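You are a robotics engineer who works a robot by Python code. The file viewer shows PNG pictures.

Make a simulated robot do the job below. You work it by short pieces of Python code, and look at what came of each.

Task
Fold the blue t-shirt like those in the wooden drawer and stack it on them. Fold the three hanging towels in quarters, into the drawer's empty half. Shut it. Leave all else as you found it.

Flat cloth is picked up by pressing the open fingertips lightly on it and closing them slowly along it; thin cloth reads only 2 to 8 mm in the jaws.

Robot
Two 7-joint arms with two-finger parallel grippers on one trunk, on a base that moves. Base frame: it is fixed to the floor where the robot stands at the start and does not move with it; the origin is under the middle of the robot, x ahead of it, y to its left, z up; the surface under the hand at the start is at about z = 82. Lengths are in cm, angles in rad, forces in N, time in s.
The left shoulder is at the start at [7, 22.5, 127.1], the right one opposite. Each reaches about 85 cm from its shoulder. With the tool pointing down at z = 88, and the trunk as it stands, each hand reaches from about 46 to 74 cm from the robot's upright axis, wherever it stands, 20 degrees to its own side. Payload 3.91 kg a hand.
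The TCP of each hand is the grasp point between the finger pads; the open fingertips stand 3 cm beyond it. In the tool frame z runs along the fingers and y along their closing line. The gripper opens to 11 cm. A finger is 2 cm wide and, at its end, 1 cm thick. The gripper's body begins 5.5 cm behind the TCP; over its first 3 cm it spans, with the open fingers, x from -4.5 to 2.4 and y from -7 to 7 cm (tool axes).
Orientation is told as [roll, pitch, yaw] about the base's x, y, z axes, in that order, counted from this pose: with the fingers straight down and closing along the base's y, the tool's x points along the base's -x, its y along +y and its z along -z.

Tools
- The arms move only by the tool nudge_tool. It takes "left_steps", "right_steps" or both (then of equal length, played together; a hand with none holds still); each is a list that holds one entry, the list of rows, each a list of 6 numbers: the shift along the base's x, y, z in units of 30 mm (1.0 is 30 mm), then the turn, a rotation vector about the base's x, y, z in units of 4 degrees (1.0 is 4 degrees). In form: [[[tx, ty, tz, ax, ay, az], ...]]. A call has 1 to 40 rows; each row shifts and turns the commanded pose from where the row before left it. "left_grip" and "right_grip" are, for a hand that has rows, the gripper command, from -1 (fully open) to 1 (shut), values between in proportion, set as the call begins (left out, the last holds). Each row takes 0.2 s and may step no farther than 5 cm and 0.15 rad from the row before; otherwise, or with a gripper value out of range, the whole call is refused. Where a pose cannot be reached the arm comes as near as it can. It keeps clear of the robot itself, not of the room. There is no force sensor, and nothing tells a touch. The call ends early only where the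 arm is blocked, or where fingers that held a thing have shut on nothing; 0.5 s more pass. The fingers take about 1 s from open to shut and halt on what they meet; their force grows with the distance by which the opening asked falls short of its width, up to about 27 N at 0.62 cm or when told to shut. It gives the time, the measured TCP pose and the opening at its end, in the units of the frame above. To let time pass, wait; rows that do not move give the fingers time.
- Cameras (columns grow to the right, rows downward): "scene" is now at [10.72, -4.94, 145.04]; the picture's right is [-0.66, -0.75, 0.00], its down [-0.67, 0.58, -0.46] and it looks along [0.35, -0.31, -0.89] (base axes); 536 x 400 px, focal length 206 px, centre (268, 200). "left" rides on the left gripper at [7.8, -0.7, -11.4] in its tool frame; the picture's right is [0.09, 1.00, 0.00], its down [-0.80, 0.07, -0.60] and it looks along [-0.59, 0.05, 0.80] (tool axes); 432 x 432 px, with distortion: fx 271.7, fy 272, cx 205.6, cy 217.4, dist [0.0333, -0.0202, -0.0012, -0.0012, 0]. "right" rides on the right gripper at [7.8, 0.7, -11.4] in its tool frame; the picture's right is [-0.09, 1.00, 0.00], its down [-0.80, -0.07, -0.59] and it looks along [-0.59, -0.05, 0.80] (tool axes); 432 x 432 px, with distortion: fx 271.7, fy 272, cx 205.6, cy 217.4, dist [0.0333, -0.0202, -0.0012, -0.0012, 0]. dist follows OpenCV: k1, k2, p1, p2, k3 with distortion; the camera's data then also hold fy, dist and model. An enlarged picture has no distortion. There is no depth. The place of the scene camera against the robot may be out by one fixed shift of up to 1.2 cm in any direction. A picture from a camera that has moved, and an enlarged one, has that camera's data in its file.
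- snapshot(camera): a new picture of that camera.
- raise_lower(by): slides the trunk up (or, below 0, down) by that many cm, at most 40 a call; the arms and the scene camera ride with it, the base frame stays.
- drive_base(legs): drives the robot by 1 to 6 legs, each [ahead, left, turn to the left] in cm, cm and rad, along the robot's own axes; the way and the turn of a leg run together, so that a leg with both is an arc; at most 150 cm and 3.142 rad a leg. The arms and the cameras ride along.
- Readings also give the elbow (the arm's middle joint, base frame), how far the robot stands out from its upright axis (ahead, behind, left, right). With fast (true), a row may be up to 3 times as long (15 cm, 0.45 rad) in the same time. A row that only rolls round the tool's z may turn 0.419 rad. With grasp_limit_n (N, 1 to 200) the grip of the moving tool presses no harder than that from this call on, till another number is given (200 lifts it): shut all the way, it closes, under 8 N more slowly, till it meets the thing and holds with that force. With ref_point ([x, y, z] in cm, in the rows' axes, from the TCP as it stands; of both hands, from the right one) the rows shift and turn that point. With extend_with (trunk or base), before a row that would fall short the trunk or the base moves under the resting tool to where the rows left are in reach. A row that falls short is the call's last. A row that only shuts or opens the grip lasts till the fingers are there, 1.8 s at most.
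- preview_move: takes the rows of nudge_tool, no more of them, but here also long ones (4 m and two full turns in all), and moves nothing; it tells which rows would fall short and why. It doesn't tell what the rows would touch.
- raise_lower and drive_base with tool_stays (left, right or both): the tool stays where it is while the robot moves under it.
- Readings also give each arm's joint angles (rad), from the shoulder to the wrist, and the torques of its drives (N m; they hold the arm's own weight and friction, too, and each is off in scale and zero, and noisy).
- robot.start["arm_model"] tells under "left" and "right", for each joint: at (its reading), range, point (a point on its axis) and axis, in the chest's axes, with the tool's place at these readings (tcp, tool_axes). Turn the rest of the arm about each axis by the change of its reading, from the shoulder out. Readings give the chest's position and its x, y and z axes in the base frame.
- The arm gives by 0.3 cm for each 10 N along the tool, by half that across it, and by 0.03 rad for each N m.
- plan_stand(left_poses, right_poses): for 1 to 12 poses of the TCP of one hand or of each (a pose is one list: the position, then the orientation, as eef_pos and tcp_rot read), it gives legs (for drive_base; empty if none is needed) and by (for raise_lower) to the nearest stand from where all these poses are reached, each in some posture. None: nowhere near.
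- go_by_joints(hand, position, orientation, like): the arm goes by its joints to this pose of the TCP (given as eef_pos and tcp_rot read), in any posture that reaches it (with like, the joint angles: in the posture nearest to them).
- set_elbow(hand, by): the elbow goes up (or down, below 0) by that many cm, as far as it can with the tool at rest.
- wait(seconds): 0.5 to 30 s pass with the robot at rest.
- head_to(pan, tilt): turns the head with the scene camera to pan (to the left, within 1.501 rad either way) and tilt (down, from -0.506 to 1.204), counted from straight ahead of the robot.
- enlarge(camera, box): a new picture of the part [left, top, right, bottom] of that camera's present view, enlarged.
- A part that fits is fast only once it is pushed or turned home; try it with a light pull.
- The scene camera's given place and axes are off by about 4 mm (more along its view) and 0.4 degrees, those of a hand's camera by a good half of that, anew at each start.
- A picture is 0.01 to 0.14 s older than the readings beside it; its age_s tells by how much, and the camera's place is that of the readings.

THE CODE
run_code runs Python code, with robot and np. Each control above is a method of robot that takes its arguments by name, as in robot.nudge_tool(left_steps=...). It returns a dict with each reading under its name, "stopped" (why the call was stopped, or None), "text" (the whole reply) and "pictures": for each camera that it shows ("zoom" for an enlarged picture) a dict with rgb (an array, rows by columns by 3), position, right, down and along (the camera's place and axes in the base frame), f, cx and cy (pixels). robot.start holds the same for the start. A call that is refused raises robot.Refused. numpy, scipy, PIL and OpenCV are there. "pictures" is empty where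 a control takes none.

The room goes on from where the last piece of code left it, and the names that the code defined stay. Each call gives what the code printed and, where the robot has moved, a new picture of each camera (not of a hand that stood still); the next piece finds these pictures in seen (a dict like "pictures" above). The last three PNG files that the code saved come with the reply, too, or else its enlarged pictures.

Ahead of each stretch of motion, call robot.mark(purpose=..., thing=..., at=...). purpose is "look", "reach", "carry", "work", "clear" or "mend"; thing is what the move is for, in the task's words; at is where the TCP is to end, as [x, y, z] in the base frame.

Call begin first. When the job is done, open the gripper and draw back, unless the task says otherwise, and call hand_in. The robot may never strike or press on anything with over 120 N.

Request:
begin()

```text
The code runs in /workdir/runs/start0.
t: 0.0
left_eef_pos: [37.19, -5.25, 91.87]
left_tcp_rot: [0.002, 0.002, 0.0]
left_width: 11.02
left_joint angles: [0.136, -0.106, -0.752, 1.829, 0.037, -1.998, 0.724]
left_joint torques: [7.83, -6.93, 0.08, 7.79, 0.06, 0.0, 0.11]
left_elbow: [12.5, 18.0, 97.8]
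right_eef_pos: [38.94, -38.81, 85.28]
right_tcp_rot: [0.002, 0.0, 0.0]
right_width: 11.02
right_joint angles: [0.846, 1.311, -1.236, 1.78, -1.239, -0.246, 1.969]
right_joint torques: [12.07, 10.3, 9.81, 2.5, -0.04, -0.01, 0.01]
right_elbow: [14.6, -51.0, 121.2]
trunk travel left (down, up): [-76.6, 17.4]
robot x, y, heading: [-0.08, 0.07, 0.004]
stands out: [45.0, 26.0, 28.0, 58.0]
chest position: [0.37, -0.27, 127.04]
chest axes: [[1.0, 0.0, -0.0029], [0.0, 1.0, 0.0021], [0.0029, -0.0021, 1.0]]
head pan, tilt: [-0.717, 1.084]
at 0 s; pictures: scene, right, left
```

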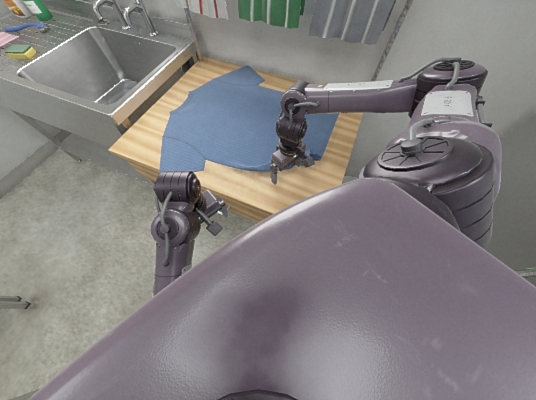

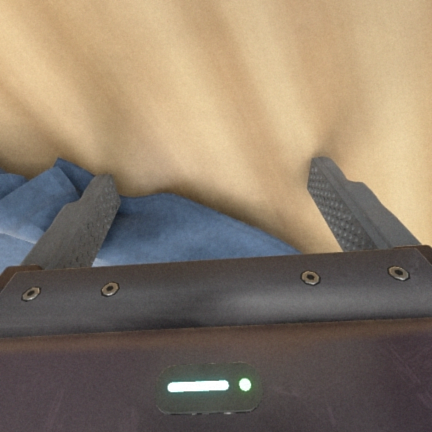

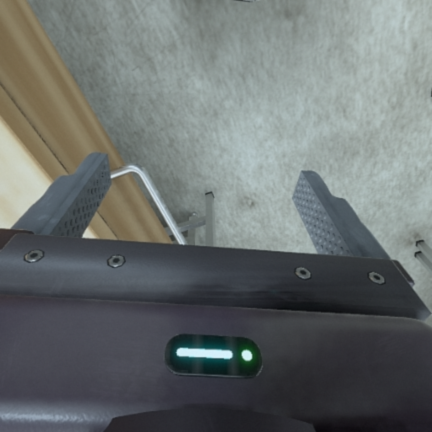

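```python
import json
s=robot.start
for k,v in s.items():
    if k not in('pictures',): print(k, str(v)[:1500])
for k,p in s['pictures'].items():
    print(k,{a:(b if a!='rgb' else b.shape) for a,b in p.items()})
from PIL import Image
r=robot.enlarge(camera='scene',box=[100,0,400,225])
print(r['pictures'].keys(), r['text'])
```

```text
stopped None
text t: 0.0
left_eef_pos: [37.19, -5.25, 91.87]
left_tcp_rot: [0.002, 0.002, 0.0]
left_width: 11.02
left_joint angles: [0.136, -0.106, -0.752, 1.829, 0.037, -1.998, 0.724]
left_joint torques: [7.83, -6.93, 0.08, 7.79, 0.06, 0.0, 0.11]
left_elbow: [12.5, 18.0, 97.8]
right_eef_pos: [38.94, -38.81, 85.28]
right_tcp_rot: [0.002, 0.0, 0.0]
right_width: 11.02
right_joint angles: [0.846, 1.311, -1.236, 1.78, -1.239, -0.246, 1.969]
right_joint torques: [12.07, 10.3, 9.81, 2.5, -0.04, -0.01, 0.01]
right_elbow: [14.6, -51.0, 121.2]
trunk travel left (down, up): [-76.6, 17.4]
robot x, y, heading: [-0.08, 0.07, 0.004]
stands out: [45.0, 26.0, 28.0, 58.0]
chest position: [0.37, -0.27, 127.04]
chest axes: [[1.0, 0.0, -0.0029], [0.0, 1.0, 0.0021], [0.0029, -0.0021, 1.0]]
head pan, tilt: [-0.717, 1.084]
t 0.0
left_eef_pos [37.19, -5.25, 91.87]
left_tcp_rot [0.002, 0.002, 0.0]
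left_width 11.02
left_joint angles [0.136, -0.106, -0.752, 1.829, 0.037, -1.998, 0.724]
left_joint torques [7.83, -6.93, 0.08, 7.79, 0.06, 0.0, 0.11]
left_elbow [12.5, 18.0, 97.8]
right_eef_pos [38.94, -38.81, 85.28]
right_tcp_rot [0.002, 0.0, 0.0]
right_width 11.02
right_joint angles [0.846, 1.311, -1.236, 1.78, -1.239, -0.246, 1.969]
right_joint torques [12.07, 10.3, 9.81, 2.5, -0.04, -0.01, 0.01]
right_elbow [14.6, -51.0, 121.2]
trunk travel left (down, up) [-76.6, 17.4]
robot x, y, heading [-0.08, 0.07, 0.004]
stands out [45.0, 26.0, 28.0, 58.0]
chest position [0.37, -0.27, 127.04]
chest axes [[1.0, 0.0, -0.0029], [0.0, 1.0, 0.0021], [0.0029, -0.0021, 1.0]]
head pan, tilt [-0.717, 1.084]
arm_model {'left': {'at': [0.13544, -0.10577, -0.75154, 1.82928, 0.03683, -1.99805, 0.72414], 'range': [[-1.15192, 2.96706], [-0.40143, 2.56563], [-2.56563, 2.56563], [0.03491, 2.51327], [-1.46608, 1.46608], [-2.00713, 2.00713], [-3.00197, 3.00197]], 'point': [[6.63, 15.77, 0.0], [6.63, 22.77, -0.01], [7.87, 21.8, -8.87], [12.17, 18.19, -29.2], [31.47, -0.28, -19.07], [36.57, -4.79, -15.92], [36.59, -4.81, -21.42]], 'axis': [[0.0, -1.0, 0.0021], [0.9905, 0.0003, 0.1378], [-0.137, 0.1076, 0.9847], [-0.6869, -0.7266, -0.0162], [-0.3149, 0.2775, 0.9076], [-0.6624, -0.7492, -0.0007], [-0.0049, 0.0034, 1.0]], 'slides': [False, False, False, False, False, False, False], 'tcp': [36.66, -4.86, -34.92], 'tool_axes': [[-1.0, -0.0001, -0.0049], [-0.0001, 1.0, -0.0034], [0.0049, -0.0034, -1.0]]}, 'right': {'at': [0.84701, 1.31004, -1.23569, 1.78006, -1.23849, -0.24539, 1.96803], 'range': [[-1.15192, 2.96706], [-0.40143, 2.56563], [-2.56563, 2.56563], [0.03491, 2.51327], [-1.46608, 1.46608], [-2.00713, 2.00713], [-3.00197, 3.00197]], 'point': [[6.63, -15.23, 0.07], [6.63, -22.23, 0.09], [8.37, -30.93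, -1.43], [14.24, -50.74, -5.67], [39.01, -40.04, -15.07], [38.35, -38.39, -22.35], [38.38, -38.4, -27.85]], 'axis': [[0.0, -1.0, 0.0021], [-0.6601, -0.0016, -0.7512], [0.1936, -0.9666, -0.1681], [0.3848, -0.0828, 0.9193], [0.3768, -0.8951, -0.2383], [0.922, 0.3871, 0.0038], [0.0053, -0.0029, -1.0]], 'slides': [False, False, False, False, False, False, False], 'tcp': [38.45, -38.44, -41.35], 'tool_axes'
scene {'position': array([ 10.72,  -4.94, 145.04]), 'right': array([-6.58e-01, -7.53e-01,  3.00e-04]), 'down': array([-0.667 ,  0.5827, -0.4644]), 'along': array([ 0.3495, -0.3058, -0.8856]), 'f': 205.7, 'cx': 268.0, 'cy': 200.0, 'age_s': 0.021, 'rgb': (400, 536, 3)}
right {'position': array([ 31.2 , -38.25,  96.69]), 'right': array([ 8.530e-02,  9.963e-01, -4.000e-04]), 'down': array([ 0.8005, -0.0682,  0.5955]), 'along': array([ 0.5933, -0.0511, -0.8033]), 'f': 271.7, 'cx': 205.6, 'cy': 217.4, 'fy': 272.0, 'dist': array([ 0.0333, -0.0202, -0.0012, -0.0012,  0.    ]), 'model': 'radial', 'age_s': 0.026, 'rgb': (432, 432, 3)}
left {'position': array([ 29.55,  -5.9 , 103.21]), 'right': array([-0.0904,  0.9959, -0.001 ]), 'down': array([0.8004, 0.0733, 0.595 ]), 'along': array([ 0.5926,  0.053 , -0.8038]), 'f': 271.7, 'cx': 205.6, 'cy': 217.4, 'fy': 272.0, 'dist': array([ 0.0333, -0.0202, -0.0012, -0.0012,  0.    ]), 'model': 'radial', 'age_s': 0.025, 'rgb': (432, 432, 3)}
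dict_keys(['zoom']) 1.78 times; it has an f, cx and cy of its own
at 0 s; pictures: 002_zoom.png
```

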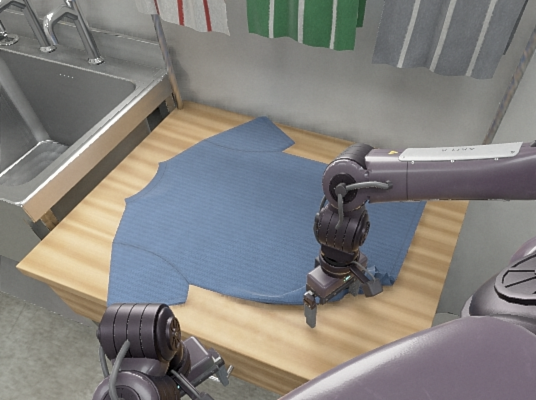

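```python
import cv2, os
from PIL import Image
np.set_printoptions(precision=2,suppress=True,linewidth=160)
def ray(p,u,v):
    fy=p.get('fy',p['f'])
    if 'dist' in p and p['dist'] is not None:
        K=np.array([[p['f'],0,p['cx']],[0,fy,p['cy']],[0,0,1.]])
        x,y=cv2.undistortPoints(np.array([[[u,v]]],float),K,np.array(p['dist'],float))[0,0]
    else:
        x=(u-p['cx'])/p['f'];y=(v-p['cy'])/fy
    d=np.array(p['along'])+x*np.array(p['right'])+y*np.array(p['down'])
    return np.array(p['position'],float),d/np.linalg.norm(d)
def onz(p,u,v,z):
    o,d=ray(p,u,v); return o+d*(z-o[2])/d[2]
def onplane(p,u,v,p0,n):
    o,d=ray(p,u,v); n=np.array(n,float); return o+d*((np.array(p0)-o)@n)/(d@n)
def proj(p,X):
    X=np.atleast_2d(np.array(X,float))-np.array(p['position'])
    x=X@np.array(p['right']);y=X@np.array(p['down']);z=X@np.array(p['along'])
    x=x/z;y=y/z
    if 'dist' in p and p['dist'] is not None:
        k1,k2,p1,p2,k3=p['dist'];r2=x*x+y*y;ra=1+k1*r2+k2*r2**2+k3*r2**3
        x,y=x*ra+2*p1*x*y+p2*(r2+2*x*x), y*ra+p1*(r2+2*y*y)+2*p2*x*y
    return np.stack([p['cx']+p['f']*x,p['cy']+p.get('fy',p['f'])*y],1)
def tri(*obs):
    A=np.zeros((3,3));b=np.zeros(3);rs=[]
    for p,u,v in obs:
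        o,d=ray(p,u,v);M=np.eye(3)-np.outer(d,d);A+=M;b+=M@o;rs.append((o,M))
    X=np.linalg.solve(A,b)
    return X,[float(np.linalg.norm(M@(X-o))) for o,M in rs]
def save(p,name,scale=1):
    im=Image.fromarray(p['rgb'] if isinstance(p,dict) else p)
    if scale!=1: im=im.resize((int(im.width*scale),int(im.height*scale)),Image.LANCZOS)
    im.save(name)
z0=r['pictures']['zoom']
for n,(u,v) in dict(cFL=(17,266),cBL=(181,100),cBR=(469,200),cR2=(432,325),front=(280,392),neck1=(160,163),neck2=(126,198),slv1a=(264,117),slv1b=(294,143),pit1=(283,152),slv2=(107,306),slv2b=(187,303),pit2=(189,284),hemfar=(424,203),hemnear=(398,278)).items():
    print(n,onz(z0,u,v,82))
s0=robot.start['pictures']
a=robot.enlarge(camera='scene',box=[160,0,410,100])['pictures']['zoom']
b=robot.enlarge(camera='scene',box=[240,100,360,200])['pictures']['zoom']
```

```text
cFL [94.18  6.02 82.  ]
cBL [126.42 -57.52  82.  ]
cBR [ 40.89 -87.58  82.  ]
cR2 [ 23.21 -51.58  82.  ]
front [ 32.3  -18.92  82.  ]
neck1 [104.4  -36.83  82.  ]
neck2 [ 98.08 -23.2   82.  ]
slv1a [102.63 -71.14  82.  ]
slv1b [ 87.32 -69.68  82.  ]
pit1 [ 86.26 -64.78  82.  ]
slv2 [71.04 -3.97 82.  ]
slv2b [ 60.66 -17.02  82.  ]
pit2 [ 64.64 -20.11  82.  ]
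hemfar [ 47.6  -78.24  82.  ]
hemnear [ 35.93 -55.51  82.  ]
at 0 s; pictures: 003_zoom.png, 004_zoom.png
```

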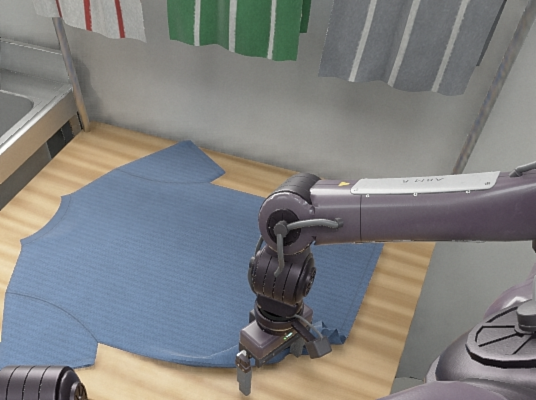

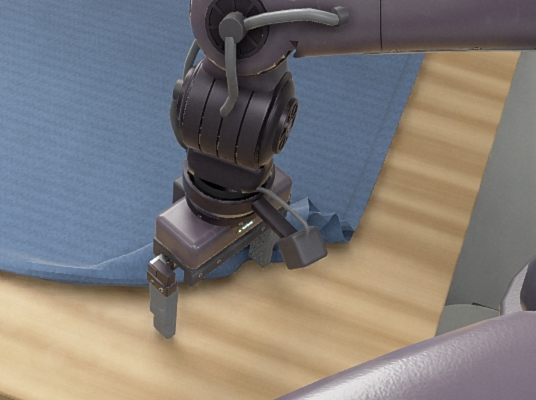

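```python
robot.mark(purpose='look',thing='three hanging towels',at=[38.94,-38.81,85.28])
r=robot.head_to(pan=-0.75,tilt=0.45)
print(r['text'])
pT=robot.snapshot(camera='scene')['pictures']['scene']
save(pT,'a.png',2)
```

```text
t: 1.9
left_eef_pos: [37.17, -5.25, 91.85]
left_tcp_rot: [0.002, 0.002, 0.0]
left_width: 11.02
left_joint angles: [0.136, -0.106, -0.752, 1.829, 0.037, -1.998, 0.724]
left_joint torques: [8.13, -7.02, 0.53, 7.48, 0.04, -0.06, 0.12]
left_elbow: [12.5, 18.0, 97.8]
right_eef_pos: [38.97, -38.83, 85.28]
right_tcp_rot: [0.002, 0.002, 0.0]
right_width: 10.98
right_joint angles: [0.848, 1.309, -1.236, 1.778, -1.239, -0.244, 1.967]
right_joint torques: [12.26, 10.51, 9.6, 2.4, 0.0, 0.01, 0.01]
right_elbow: [14.6, -51.0, 121.2]
trunk travel left (down, up): [-76.6, 17.4]
robot x, y, heading: [-0.08, 0.07, 0.004]
stands out: [45.0, 26.0, 28.0, 58.0]
chest position: [0.37, -0.27, 127.04]
chest axes: [[1.0, 0.0, -0.0029], [0.0, 1.0, 0.0022], [0.0029, -0.0022, 1.0]]
head pan, tilt: [-0.75, 0.452]
at 2 s; pictures: scene, a.png
```

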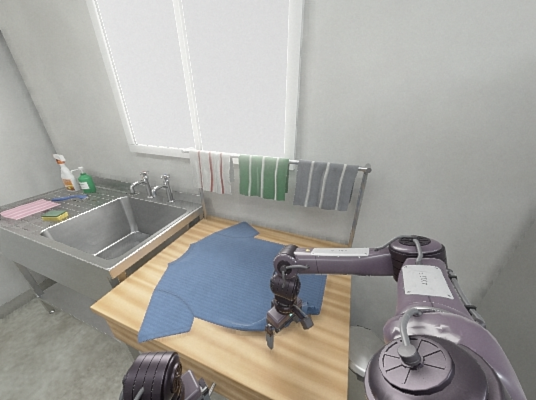

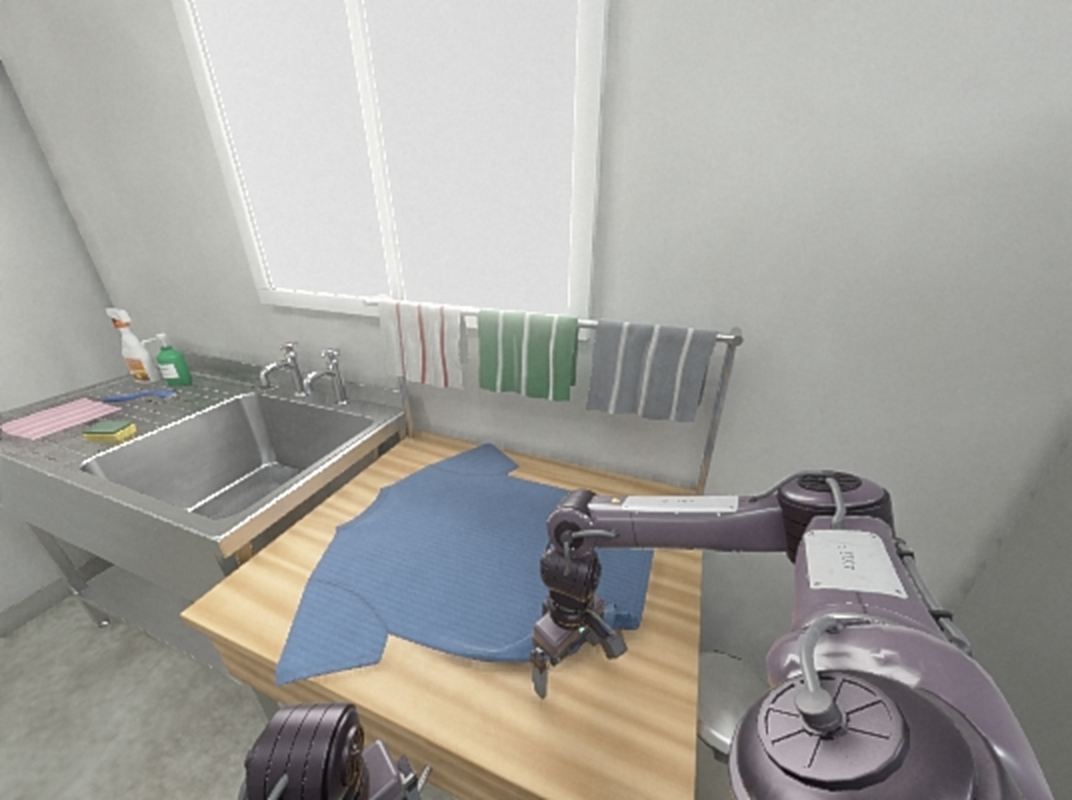

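```python
zT=robot.enlarge(camera='scene',box=[175,125,385,282])['pictures']['zoom']
zS=robot.enlarge(camera='scene',box=[80,190,360,400])['pictures']['zoom']
save(zT,'a.png',2);save(zS,'b.png',2)
print({k:v for k,v in zS.items() if k!='rgb'})
```

```text
{'position': array([ 13.02,  -7.4 , 150.73]), 'right': array([-0.68, -0.73,  0.  ]), 'down': array([-0.32,  0.3 , -0.9 ]), 'along': array([ 0.66, -0.61, -0.44]), 'f': 391.7, 'cx': 359.4, 'cy': 19.0, 'age_s': 0.034}
at 2 s; pictures: a.png, b.png
```

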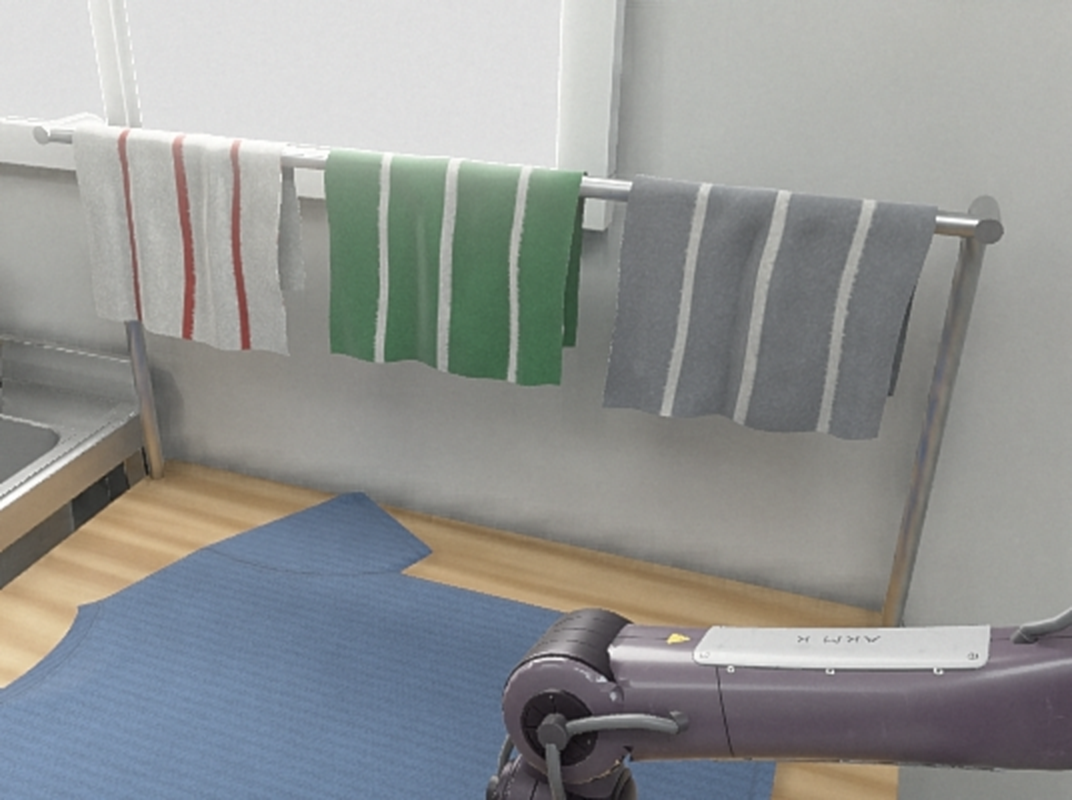

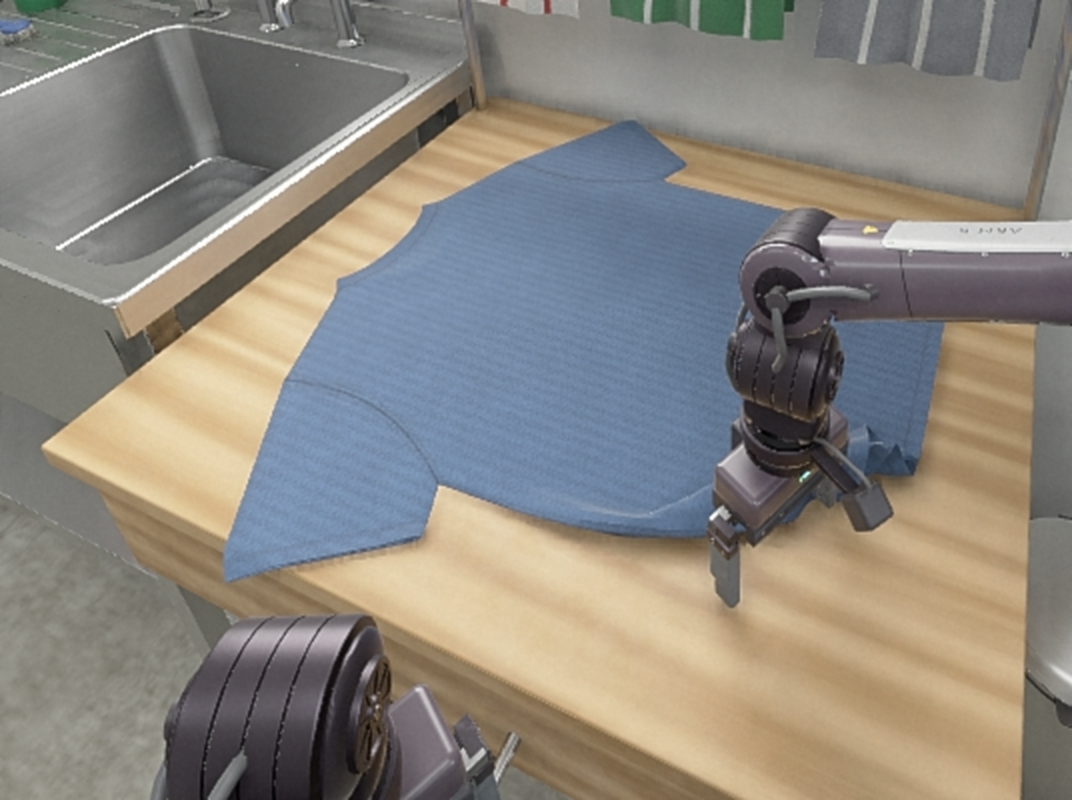

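```python
pts=dict(cFL=(43,447),left1=(300,245),cBL=(484,107),cBR=(1033,215),r1=(1029,500),r2=(1021,795),f1=(215,535),f2=(400,628),f3=(700,782),
 neckF=(424,206),neckN=(338,281),shF=(520,160),shN=(286,380),slvFa=(633,120),slvFb=(687,164),pitF=(665,180),slvNa=(224,579),slvNb=(423,538),pitN=(439,485),sideF=(790,211),hem1=(943,325),hem2=(915,474),side1=(560,522),side2=(680,538))
W={}
for n,(u,v) in pts.items():
    W[n]=onz(zS,u/2,v/2,82); print(n,W[n])
def ang(a,b): d=W[b]-W[a]; return np.degrees(np.arctan2(d[1],d[0])),np.linalg.norm(d)
for a,b in [('f3','cFL'),('f2','cFL'),('cBR','cBL'),('cFL','cBL'),('r2','cBR')]: print(a,b,ang(a,b))
```

```text
cFL [94.42  5.8  82.  ]
left1 [107.97 -21.86  82.  ]
cBL [123.21 -55.99  82.  ]
cBR [ 46.18 -97.02  82.  ]
r1 [ 26.95 -58.82  82.  ]
r2 [ 17.34 -39.2   82.  ]
f1 [73.64 -4.15 82.  ]
f2 [ 55.59 -12.9   82.  ]
f3 [ 32.53 -23.9   82.  ]
neckF [104.7  -37.07  82.  ]
neckN [ 97.95 -23.1   82.  ]
shF [105.38 -52.48  82.  ]
shN [ 86.74 -13.83  82.  ]
slvFa [102.77 -71.89  82.  ]
slvFb [ 87.38 -70.28  82.  ]
pitF [ 86.55 -65.33  82.  ]
slvNa [69.08 -3.76 82.  ]
slvNb [ 61.08 -17.25  82.  ]
pitN [ 64.71 -20.42  82.  ]
sideF [ 69.37 -73.39  82.  ]
hem1 [ 43.7  -71.05  82.  ]
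hem2 [ 35.43 -53.4   82.  ]
side1 [ 54.18 -26.69  82.  ]
side2 [ 45.9  -33.52  82.  ]
f3 cFL (np.float64(25.6347741028717), np.float64(68.64370591315743))
f2 cFL (np.float64(25.71178041080551), np.float64(43.09464545990393))
cBR cBL (np.float64(28.0404276839529), np.float64(87.28000193262788))
cFL cBL (np.float64(-65.01430539117771), np.float64(68.16952461113063))
r2 cBR (np.float64(-63.49203045007942), np.float64(64.61529274549419))
at 2 s; pictures: none, as the robot has not moved
```

```python
robot.mark(purpose='look',thing='free floor in front of the wooden drawer',at=[38.94,-38.81,85.28])
r=robot.head_to(pan=0.9,tilt=0.65)
pL=robot.snapshot(camera='scene')['pictures']['scene']
save(pL,'a.png',2)
```

```text
at 4 s; pictures: scene, a.png
```

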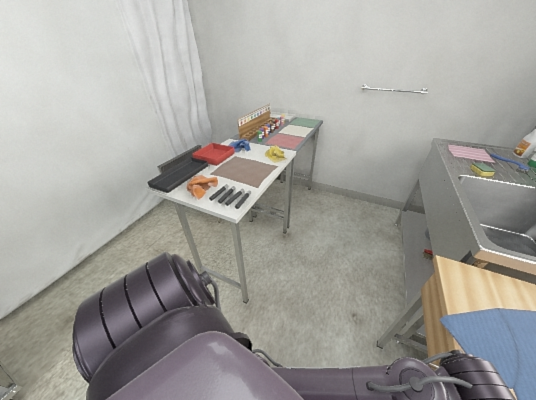

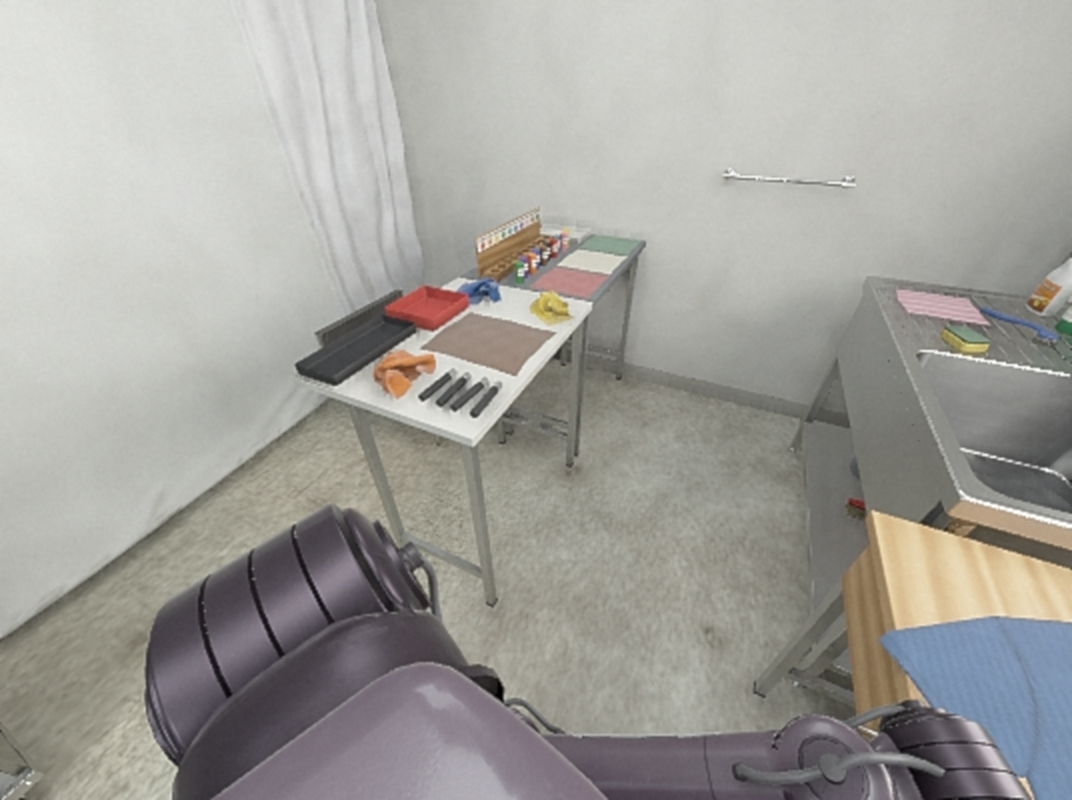

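```python
th=np.radians(-64.3)
A=np.array([np.cos(th),np.sin(th),0]);L=np.array([-np.sin(th),np.cos(th),0]);Z=np.array([0,0,1.])
O=np.array([94.4,5.8,0])
def C(X): X=np.array(X,float)-O; return np.stack([X@A,X@L,X[...,2]],-1)
def B(a,l=None,z=None):
    if l is None: a,l,z=a
    return O+a*A+l*L+z*Z
for n,(u,v,z) in dict(leg1=(491,604,0),leg2=(570,468,0),tabcorner=(473,440,85),tabcorner2=(300,383,85),tabcorner3=(592,304,85),cableg=(760,694,0),wall=(0,637,0),wall2=(320,410,0),thing=(35,778,0),FL=(868,511,82)).items():
    X=onz(pL,u/2,v/2,z);print(n,X,C(X))
for n in W: print(n,C(W[n]))
pl=s0['left']
for n,(u,v,z) in dict(leg=(210,194,0),leg2=(420,245,0)).items():
    X=onz(pl,u,v,z);print(n,X,C(X))
print(C([0,0,0]))
save(pl,'a.png',2)
```

```text
leg1 [44.22 75.46  0.  ] [-84.53 -15.     0.  ]
leg2 [111.48 107.09   0.  ] [-83.86  59.31   0.  ]
tabcorner [42.97 70.24 85.  ] [-80.37 -18.4   85.  ]
tabcorner2 [ 18.23 119.12  85.  ] [-135.14  -19.49   85.  ]
tabcorner3 [115.93 105.82  85.  ] [-80.79  62.78  85.  ]
cableg [93.54  0.7   0.  ] [ 4.23 -2.99  0.  ]
wall [-93.05 170.65   0.  ] [-229.83  -97.42    0.  ]
wall2 [ 29.05 231.62   0.  ] [-231.82   39.04    0.  ]
thing [-78.71 113.19   0.  ] [-171.84 -109.41    0.  ]
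FL [94.44  6.85 82.  ] [-0.93  0.49 82.  ]
cFL [ 0.01  0.02 82.  ]
left1 [30.81  0.23 82.  ]
cBL [68.17 -0.83 82.  ]
cBR [ 71.74 -88.04  82.  ]
r1 [ 28.98 -88.8   82.  ]
r2 [  7.13 -88.95  82.  ]
f1 [ -0.04 -23.02  82.  ]
f2 [  0.02 -43.08  82.  ]
f3 [ -0.07 -68.63  82.  ]
neckF [43.1  -9.31 82.  ]
neckN [27.58 -9.34 82.  ]
shF [ 57.28 -15.38  82.  ]
shN [ 14.36 -15.41  82.  ]
slvFa [ 73.64 -26.15  82.  ]
slvFb [ 65.51 -39.32  82.  ]
pitF [ 60.68 -37.92  82.  ]
slvNa [ -2.37 -26.96  82.  ]
slvNb [  6.32 -40.02  82.  ]
pitN [ 10.75 -38.12  82.  ]
sideF [ 60.5 -56.9  82. ]
hem1 [ 47.26 -79.01  82.  ]
hem2 [ 27.77 -78.81  82.  ]
side1 [ 11.83 -50.33  82.  ]
side2 [ 14.4  -60.75  82.  ]
leg [92.6   1.68  0.  ] [ 2.93 -3.4   0.  ]
leg2 [113.14 110.37   0.  ] [-86.1   62.24   0.  ]
[-35.71 -87.58   0.  ]
at 4 s; pictures: a.png
```

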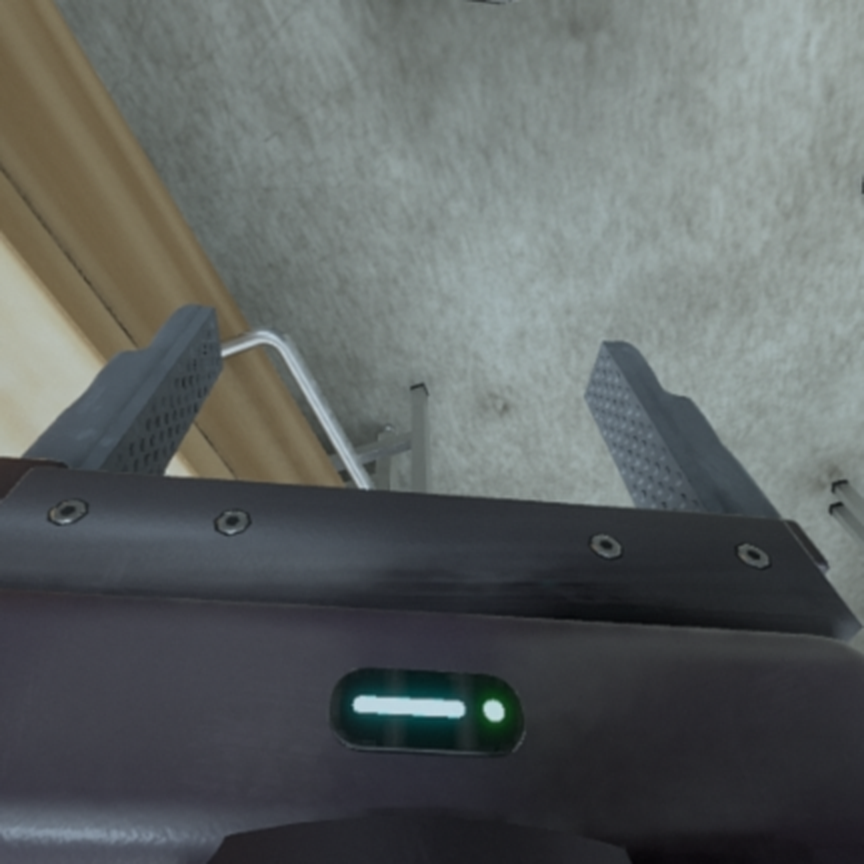

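```python
from scipy.spatial.transform import Rotation as Rot
from scipy.optimize import least_squares
AM=robot.start['arm_model']
print(AM['right']['tool_axes'], [k for k in AM['right']], [k for k in AM])
R0=np.diag([-1.,1,-1])
def rpy2R(rpy): return Rot.from_euler('xyz',rpy).as_matrix()@R0
def R2rpy(R): return Rot.from_matrix(R@R0).as_euler('xyz')
def fk(hand,q):
    m=AM[hand];R=np.eye(3);t=np.zeros(3);P=[]
    for i in range(7):
        p=np.array(m['point'][i]);ax=np.array(m['axis'][i]);ax=ax/np.linalg.norm(ax)
        P.append(R@p+t)
        a=q[i]-m['at'][i]
        K=np.array([[0,-ax[2],ax[1]],[ax[2],0,-ax[0]],[-ax[1],ax[0],0]])
        Ri=np.eye(3)+np.sin(a)*K+(1-np.cos(a))*K@K
        t=R@(p-Ri@p)+t;R=R@Ri
    return R@np.array(m['tcp'])+t,R@np.array(m['tool_axes']).T,np.array(P)
for h in('left','right'):
    p,R,P=fk(h,np.zeros(7));print(h,p,'\n',R,'\n',P)
    p,R,P=fk(h,[0,0,0,np.pi/2,0,0,0]);print(h,p,'\n',R)
def ik(hand,p,R,q0,w=0.02):
    lo,hi=np.array(AM[hand]['range']).T;lo=lo+0.03;hi=hi-0.03
    q0=np.clip(np.array(q0,float),lo+1e-4,hi-1e-4)
    def f(q):
        pp,RR,_=fk(hand,q)
        return np.concatenate([pp-p,20*Rot.from_matrix(RR@R.T).as_rotvec(),w*(q-q0)])
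    s=least_squares(f,q0,bounds=(lo,hi),max_nfev=80)
    return s.x,np.linalg.norm(s.fun[:3]),np.linalg.norm(s.fun[3:6])/20
# rail
print(C(onplane(pT,480,300,B(75,0,0),A)),C(onplane(pT,530,222,B(75,0,0),A)))
for n,(u,v) in dict(postL=(157,478),postR=(893,622)).items(): print(n,C(onz(zT,u/2,v/2,82)))
for a_ in (62,66,70):
  print(a_)
  for n,(u,v) in dict(railL=(60,135),railR=(955,224),postRtop=(975,235),w_tl=(75,128),w_tr=(283,143),w_bl=(97,318),w_br=(289,354),g_tl=(327,151),g_tr=(582,172),g_bl=(331,352),g_br=(560,385),y_tl=(634,176),y_tr=(937,207),y_bl=(604,406),y_br=(877,438)).items():
    print('  ',n,C(onplane(zT,u/2,v/2,B(a_,0,0),A)))
```

```text
[[-1.0, -0.0003, -0.0053], [-0.0003, 1.0, -0.0029], [0.0053, -0.0029, -1.0]] ['at', 'range', 'point', 'axis', 'slides', 'tcp', 'tool_axes'] ['left', 'right']
left [  6.86  22.59 -85.01] 
 [[-1. -0.  0.]
 [-0.  1. -0.]
 [-0. -0. -1.]] 
 [[  6.63  15.77   0.  ]
 [  6.63  22.77  -0.01]
 [  6.66  22.75  -9.01]
 [  8.71  22.71 -30.  ]
 [  6.78  22.65 -58.5 ]
 [  6.81  22.64 -66.01]
 [  6.82  22.62 -71.51]]
left [ 63.72  22.69 -31.85] 
 [[ 0.  0.  1.]
 [-0.  1. -0.]
 [-1. -0.  0.]]
right [  6.86 -22.43 -84.91] 
 [[-1. -0.  0.]
 [-0.  1. -0.]
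 [-0. -0. -1.]] 
 [[  6.63 -15.23   0.07]
 [  6.63 -22.23   0.09]
 [  6.65 -22.25  -8.91]
 [  8.71 -22.29 -29.9 ]
 [  6.79 -22.36 -58.41]
 [  6.81 -22.38 -65.91]
 [  6.83 -22.39 -71.41]]
right [ 63.71 -22.3  -31.75] 
 [[ 0. -0.  1.]
 [-0.  1.  0.]
 [-1. -0.  0.]]
[  75.   -148.34   65.5 ] [  75.   -147.88  108.75]
postL [67.3  -0.92 82.  ]
postR [ 71.15 -87.85  82.  ]
62
   railL [ 62.     0.14 126.03]
   railR [ 62.   -85.22 126.32]
   postRtop [ 62.   -86.76 125.63]
   w_tl [ 62.    -1.96 126.92]
   w_tr [ 62.   -26.37 127.48]
   w_bl [ 62.    -0.6  105.73]
   w_br [ 62.   -25.06 105.39]
   g_tl [ 62.   -31.03 127.13]
   g_tr [ 62.   -55.6  127.51]
   g_bl [ 62.   -30.06 106.44]
   g_br [ 62.   -54.41 107.06]
   y_tl [ 62.   -60.11 127.61]
   y_tr [ 62.   -83.73 127.5 ]
   y_bl [ 62.   -58.75 105.65]
   y_br [ 62.   -82.66 107.08]
66
   railL [ 66.     3.85 124.87]
   railR [ 66.   -85.51 125.18]
   postRtop [ 66.   -87.13 124.46]
   w_tl [ 66.     1.65 125.8 ]
   w_tr [ 66.   -23.91 126.39]
   w_bl [ 66.     3.07 103.62]
   w_br [ 66.   -22.53 103.26]
   g_tl [ 66.   -28.79 126.03]
   g_tr [ 66.   -54.5  126.43]
   g_bl [ 66.   -27.76 104.37]
   g_br [ 66.   -53.26 105.01]
   y_tl [ 66.   -59.22 126.52]
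   y_tr [ 66.   -83.95 126.41]
   y_bl [ 66.   -57.8  103.54]
   y_br [ 66.   -82.83 105.04]
70
   railL [ 70.     7.56 123.72]
   railR [ 70.   -85.8  124.04]
   postRtop [ 70.   -87.49 123.28]
   w_tl [ 70.     5.26 124.69]
   w_tr [ 70.   -21.44 125.3 ]
   w_bl [ 70.     6.75 101.51]
   w_br [ 70.   -20.   101.14]
   g_tl [ 70.   -26.54 124.92]
   g_tr [ 70.   -53.4  125.34]
   g_bl [ 70.   -25.47 102.29]
   g_br [ 70.   -52.1  102.97]
   y_tl [ 70.   -58.33 125.44]
   y_tr [ 70.   -84.17 125.33]
   y_bl [ 70.   -56.85 101.43]
   y_br [ 70.   -83.   102.99]
at 4 s; pictures: none, as the robot has not moved
```

```python
from scipy.interpolate import PchipInterpolator
from scipy.spatial.transform import Slerp
ST={}
def upd(r):
    for k,v in r.items():
        if k not in('pictures','text'): ST[k]=v
    return r
upd(r)
def pose(h): return np.array(ST[h+'_eef_pos'],float),rpy2R(ST[h+'_tcp_rot'])
RC=np.stack([A,L,Z],1)   # cabinet axes in base
def RCab(yaw=0,pitch=0,roll=0):
    # tool orientation in base: down, closing along l; roll about tool z first, lean forward by pitch, then yaw (deg)
    return RC@Rot.from_euler('z',yaw,degrees=True).as_matrix()@Rot.from_euler('y',-pitch,degrees=True).as_matrix()@R0@Rot.from_euler('z',roll,degrees=True).as_matrix()
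def status():
    for h in('left','right'):
        p,R=pose(h)
        print(h,'C',C(p),'z-ax',RC.T@R[:,2],'y-ax',RC.T@R[:,1],'w',ST[h+'_width'],'q',np.array(ST[h+'_joint angles']),'elb',C(ST[h+'_elbow']))
    x,y,hd=ST['robot x, y, heading']
    print('base',C([x,y,0])[:2],'hd',round(np.degrees(hd-th),1),'chest z',ST['chest position'][2],'t',ST['t'],'stopped',ST.get('stopped'))
def sample(wps,step=3.5,astep=0.11,ease=True,n=None,start=None):
    # wps: dict hand -> list of (pos,R), equal length
    hs=list(wps);K=len(wps[hs[0]]);P={};Rs={}
    for h in hs:
        p0,Rr=start[h] if start and h in start else pose(h)
        P[h]=[p0];Rs[h]=[Rr]
        for p,R in wps[h]:
            P[h].append(P[h][-1] if p is None else np.array(p,float));Rs[h].append(Rs[h][-1] if R is None else R)
    T=[0]
    for k in range(K):
        d=max(max(np.linalg.norm(P[h][k+1]-P[h][k])/step,Rot.from_matrix(Rs[h][k+1]@Rs[h][k].T).magnitude()/astep) for h in hs)
        T.append(T[-1]+max(d,0.3))
    T=np.array(T)
    N=n or int(np.ceil(T[-1]*(1.15 if ease else 1)))
    while True:
        s=np.linspace(0,1,N+1)
        if ease and N>3:
            w=np.ones(N);w[0]=0.55;w[-1]=0.45
            if N>8: w[1]=0.9;w[-2]=0.8
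            s=np.concatenate([[0],np.cumsum(w)])/w.sum()
        t=np.clip(s*T[-1],0,T[-1]);out={};ok=True
        for h in hs:
            PP=np.array([RC.T@p for p in P[h]])
            pos=(PchipInterpolator(T,PP)(t) if K>1 else PP[0]+np.outer(s,PP[1]-PP[0]))@RC.T
            RR=Slerp(T,Rot.from_matrix(np.array(Rs[h])))(t)
            dp=np.diff(pos,axis=0);dr=(RR[1:]*RR[:-1].inv()).as_rotvec()
            if np.linalg.norm(dp,axis=1).max()>4.9 or np.linalg.norm(dr,axis=1).max()>0.147: ok=False
            out[h]=np.hstack([dp/3,np.degrees(dr)/4])
        if ok: return out
        N+=1
def play(rows,grip=None,preview=False,**kw):
    N=len(next(iter(rows.values())));r=None
    if preview:
        r=robot.preview_move(**{h+'_steps':[rows[h][:40].tolist()] for h in rows});print(r['text']);return r
    nch=int(np.ceil(N/40));sz=int(np.ceil(N/nch))
    for i in range(0,N,sz):
        a={h+'_steps':[rows[h][i:i+sz].tolist()] for h in rows}
        if grip and i==0: a.update({h+'_grip':float(g) for h,g in grip.items()})
        r=upd(robot.nudge_tool(**a,**kw))
        if r['stopped']: print('STOPPED',r['stopped']);break
    return r
def move(left=None,right=None,grip=None,step=3.5,astep=0.11,preview=False,n=None,ease=True,**kw):
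    w={}
    if left is not None: w['left']=left
    if right is not None: w['right']=right
    return play(sample(w,step,astep,ease,n),grip,preview,**kw)
def gw(w): return 1-2*w/11.0
def leg_to(a,l,hd=0):
    x,y,h0=ST['robot x, y, heading'];T=B(a,l,0);d=T[:2]-[x,y]
    c,s=np.cos(h0),np.sin(h0);d=np.array([c*d[0]+s*d[1],-s*d[0]+c*d[1]])
    t=(th+np.radians(hd)-h0+np.pi)%(2*np.pi)-np.pi
    if abs(t)>1e-4:
        V=np.array([[np.sin(t),-(1-np.cos(t))],[1-np.cos(t),np.sin(t)]])/t;d=np.linalg.solve(V,d)
    return [float(d[0]),float(d[1]),float(t)]
def mark(purpose,thing,at): robot.mark(purpose=purpose,thing=thing,at=[float(x) for x in at])
tgt=np.array([40,-32,100.])
mark('clear','right hand off the table before driving to the wooden drawer',tgt)
move(right=[([38.97,-38.3,90],None),(tgt,None)])
status()
lg=leg_to(-62,-54);print(lg)
mark('reach','wooden drawer',B(-25,-59,92))
r=upd(robot.drive_base(legs=[lg]));print(r['text'])
r=upd(robot.head_to(pan=0.1,tilt=0.8))
status()
pF=robot.snapshot(camera='scene')['pictures']['scene'];save(pF,'a.png',2)
```

```text
left C [-14.86 -56.36  91.85] z-ax [-0. -0. -1.] y-ax [-0.9   0.43  0.  ] w 11.02 q [ 0.14 -0.11 -0.75  1.83  0.04 -2.    0.72] elb [-46.42 -68.55  97.6 ]
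right C [ 10.27 -65.41 100.13] z-ax [-0. -0. -1.] y-ax [-0.9   0.43  0.  ] w 11.02 q [ 1.88  1.24 -1.93  2.06 -1.47  0.06  2.38] elb [ 17.46 -93.08 129.6 ]
base [-35.81 -87.62] hd 64.5 chest z 126.79 t 6.6 stopped None
[-4.430812483613284, 44.73637685498608, -1.1262467090323538]
t: 10.3
left_eef_pos: [30.64, 2.75, 91.86]
left_tcp_rot: [0.002, 0.002, -1.126]
left_width: 11.02
left_joint angles: [0.138, -0.106, -0.754, 1.833, 0.04, -2.005, 0.724]
left_joint torques: [8.14, -7.32, 0.13, 7.55, 0.05, 0.01, 0.12]
left_elbow: [40.9, 34.9, 97.6]
right_eef_pos: [7.83, -11.14, 100.15]
right_tcp_rot: [0.002, 0.002, -1.126]
right_width: 11.02
right_joint angles: [1.881, 1.243, -1.93, 2.065, -1.466, 0.056, 2.377]
right_joint torques: [13.72, -2.99, 10.09, -0.43, 0.0, 0.01, 0.03]
right_elbow: [-18.3, 0.6, 129.6]
trunk travel left (down, up): [-76.3, 17.7]
robot x, y, heading: [19.14, 38.74, -1.128]
stands out: [45.0, 26.0, 28.0, 58.0]
chest position: [19.35, 38.12, 126.79]
chest axes: [[0.4296, -0.903, -0.0029], [0.903, 0.4296, 0.0014], [0.0, -0.0033, 1.0]]
head pan, tilt: [0.899, 0.651]
cut short: leg 1
left C [-24.89 -58.82  91.85] z-ax [-0.  0. -1.] y-ax [0. 1. 0.] w 11.02 q [ 0.14 -0.11 -0.75  1.83  0.04 -2.    0.72] elb [-49.38 -35.5   97.6 ]
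right C [-22.27 -85.41 100.12] z-ax [-0.  0. -1.] y-ax [0. 1. 0.] w 11.02 q [ 1.88  1.24 -1.93  2.06 -1.47  0.06  2.38] elb [ -44.19 -103.81  129.6 ]
base [-62.32 -53.51] hd -0.3 chest z 126.79 t 11.8 stopped None
at 12 s; pictures: scene, right, left, a.png
```

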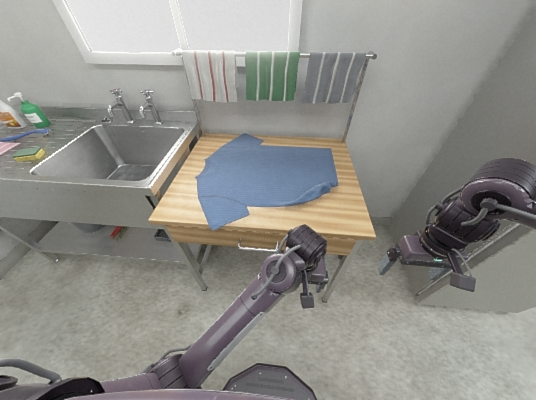

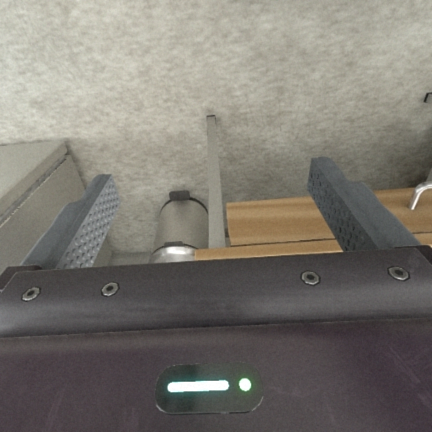

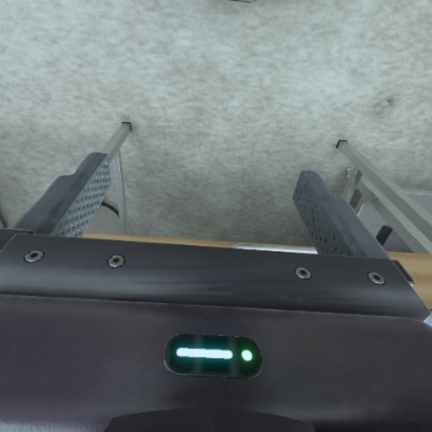

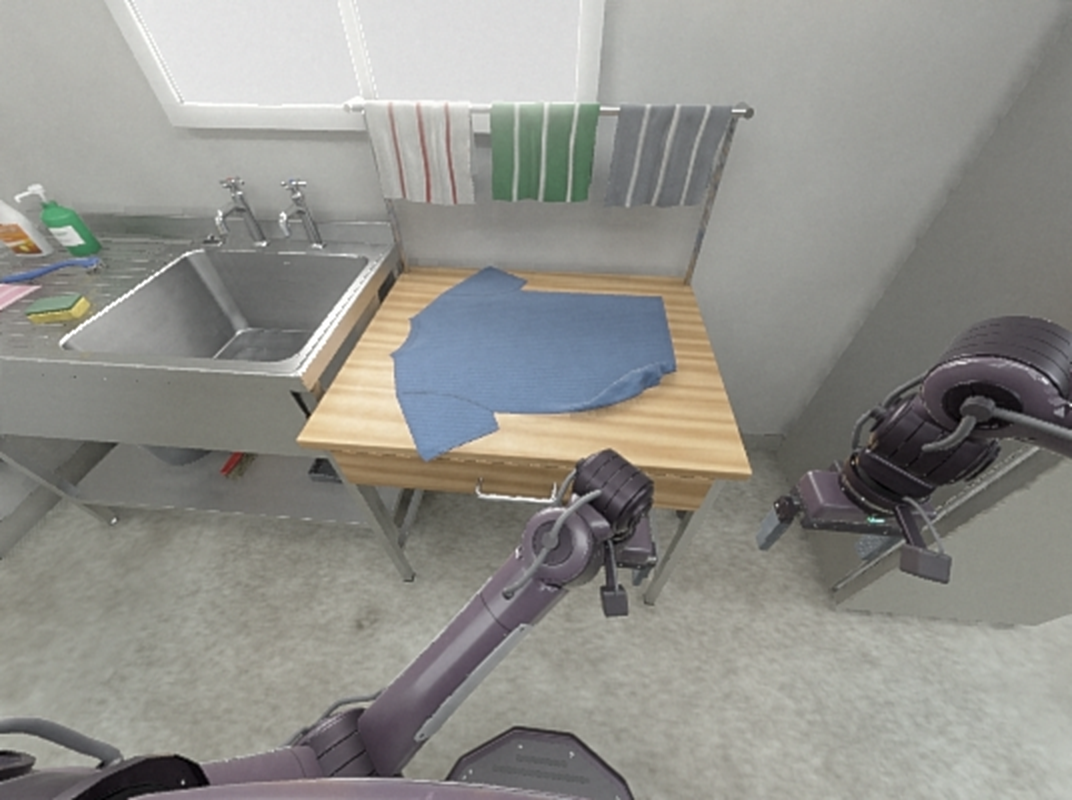

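```python
print({k:v for k,v in ST.items() if 'left' not in k and 'right' not in k})
zH=robot.enlarge(camera='scene',box=[210,205,310,280])['pictures']['zoom']
zS2=robot.enlarge(camera='scene',box=[180,115,360,250])['pictures']['zoom']
zT2=robot.enlarge(camera='scene',box=[165,20,385,184])['pictures']['zoom']
save(zH,'a.png',2);save(zS2,'b.png',2);save(zT2,'c.png',2)
sF=dict(seen)
```

```text
{'stopped': None, 't': 11.8, 'robot x, y, heading': [19.16, 38.75, -1.128], 'stands out': [45.0, 26.0, 28.0, 58.0], 'chest position': [19.32, 38.09, 126.79], 'chest axes': [[0.4295, -0.9031, -0.0031], [0.9031, 0.4295, 0.0019], [-0.0004, -0.0036, 1.0]], 'head pan, tilt': [0.099, 0.798], 'cut short': 'leg 1'}
at 12 s; pictures: a.png, b.png, c.png
```

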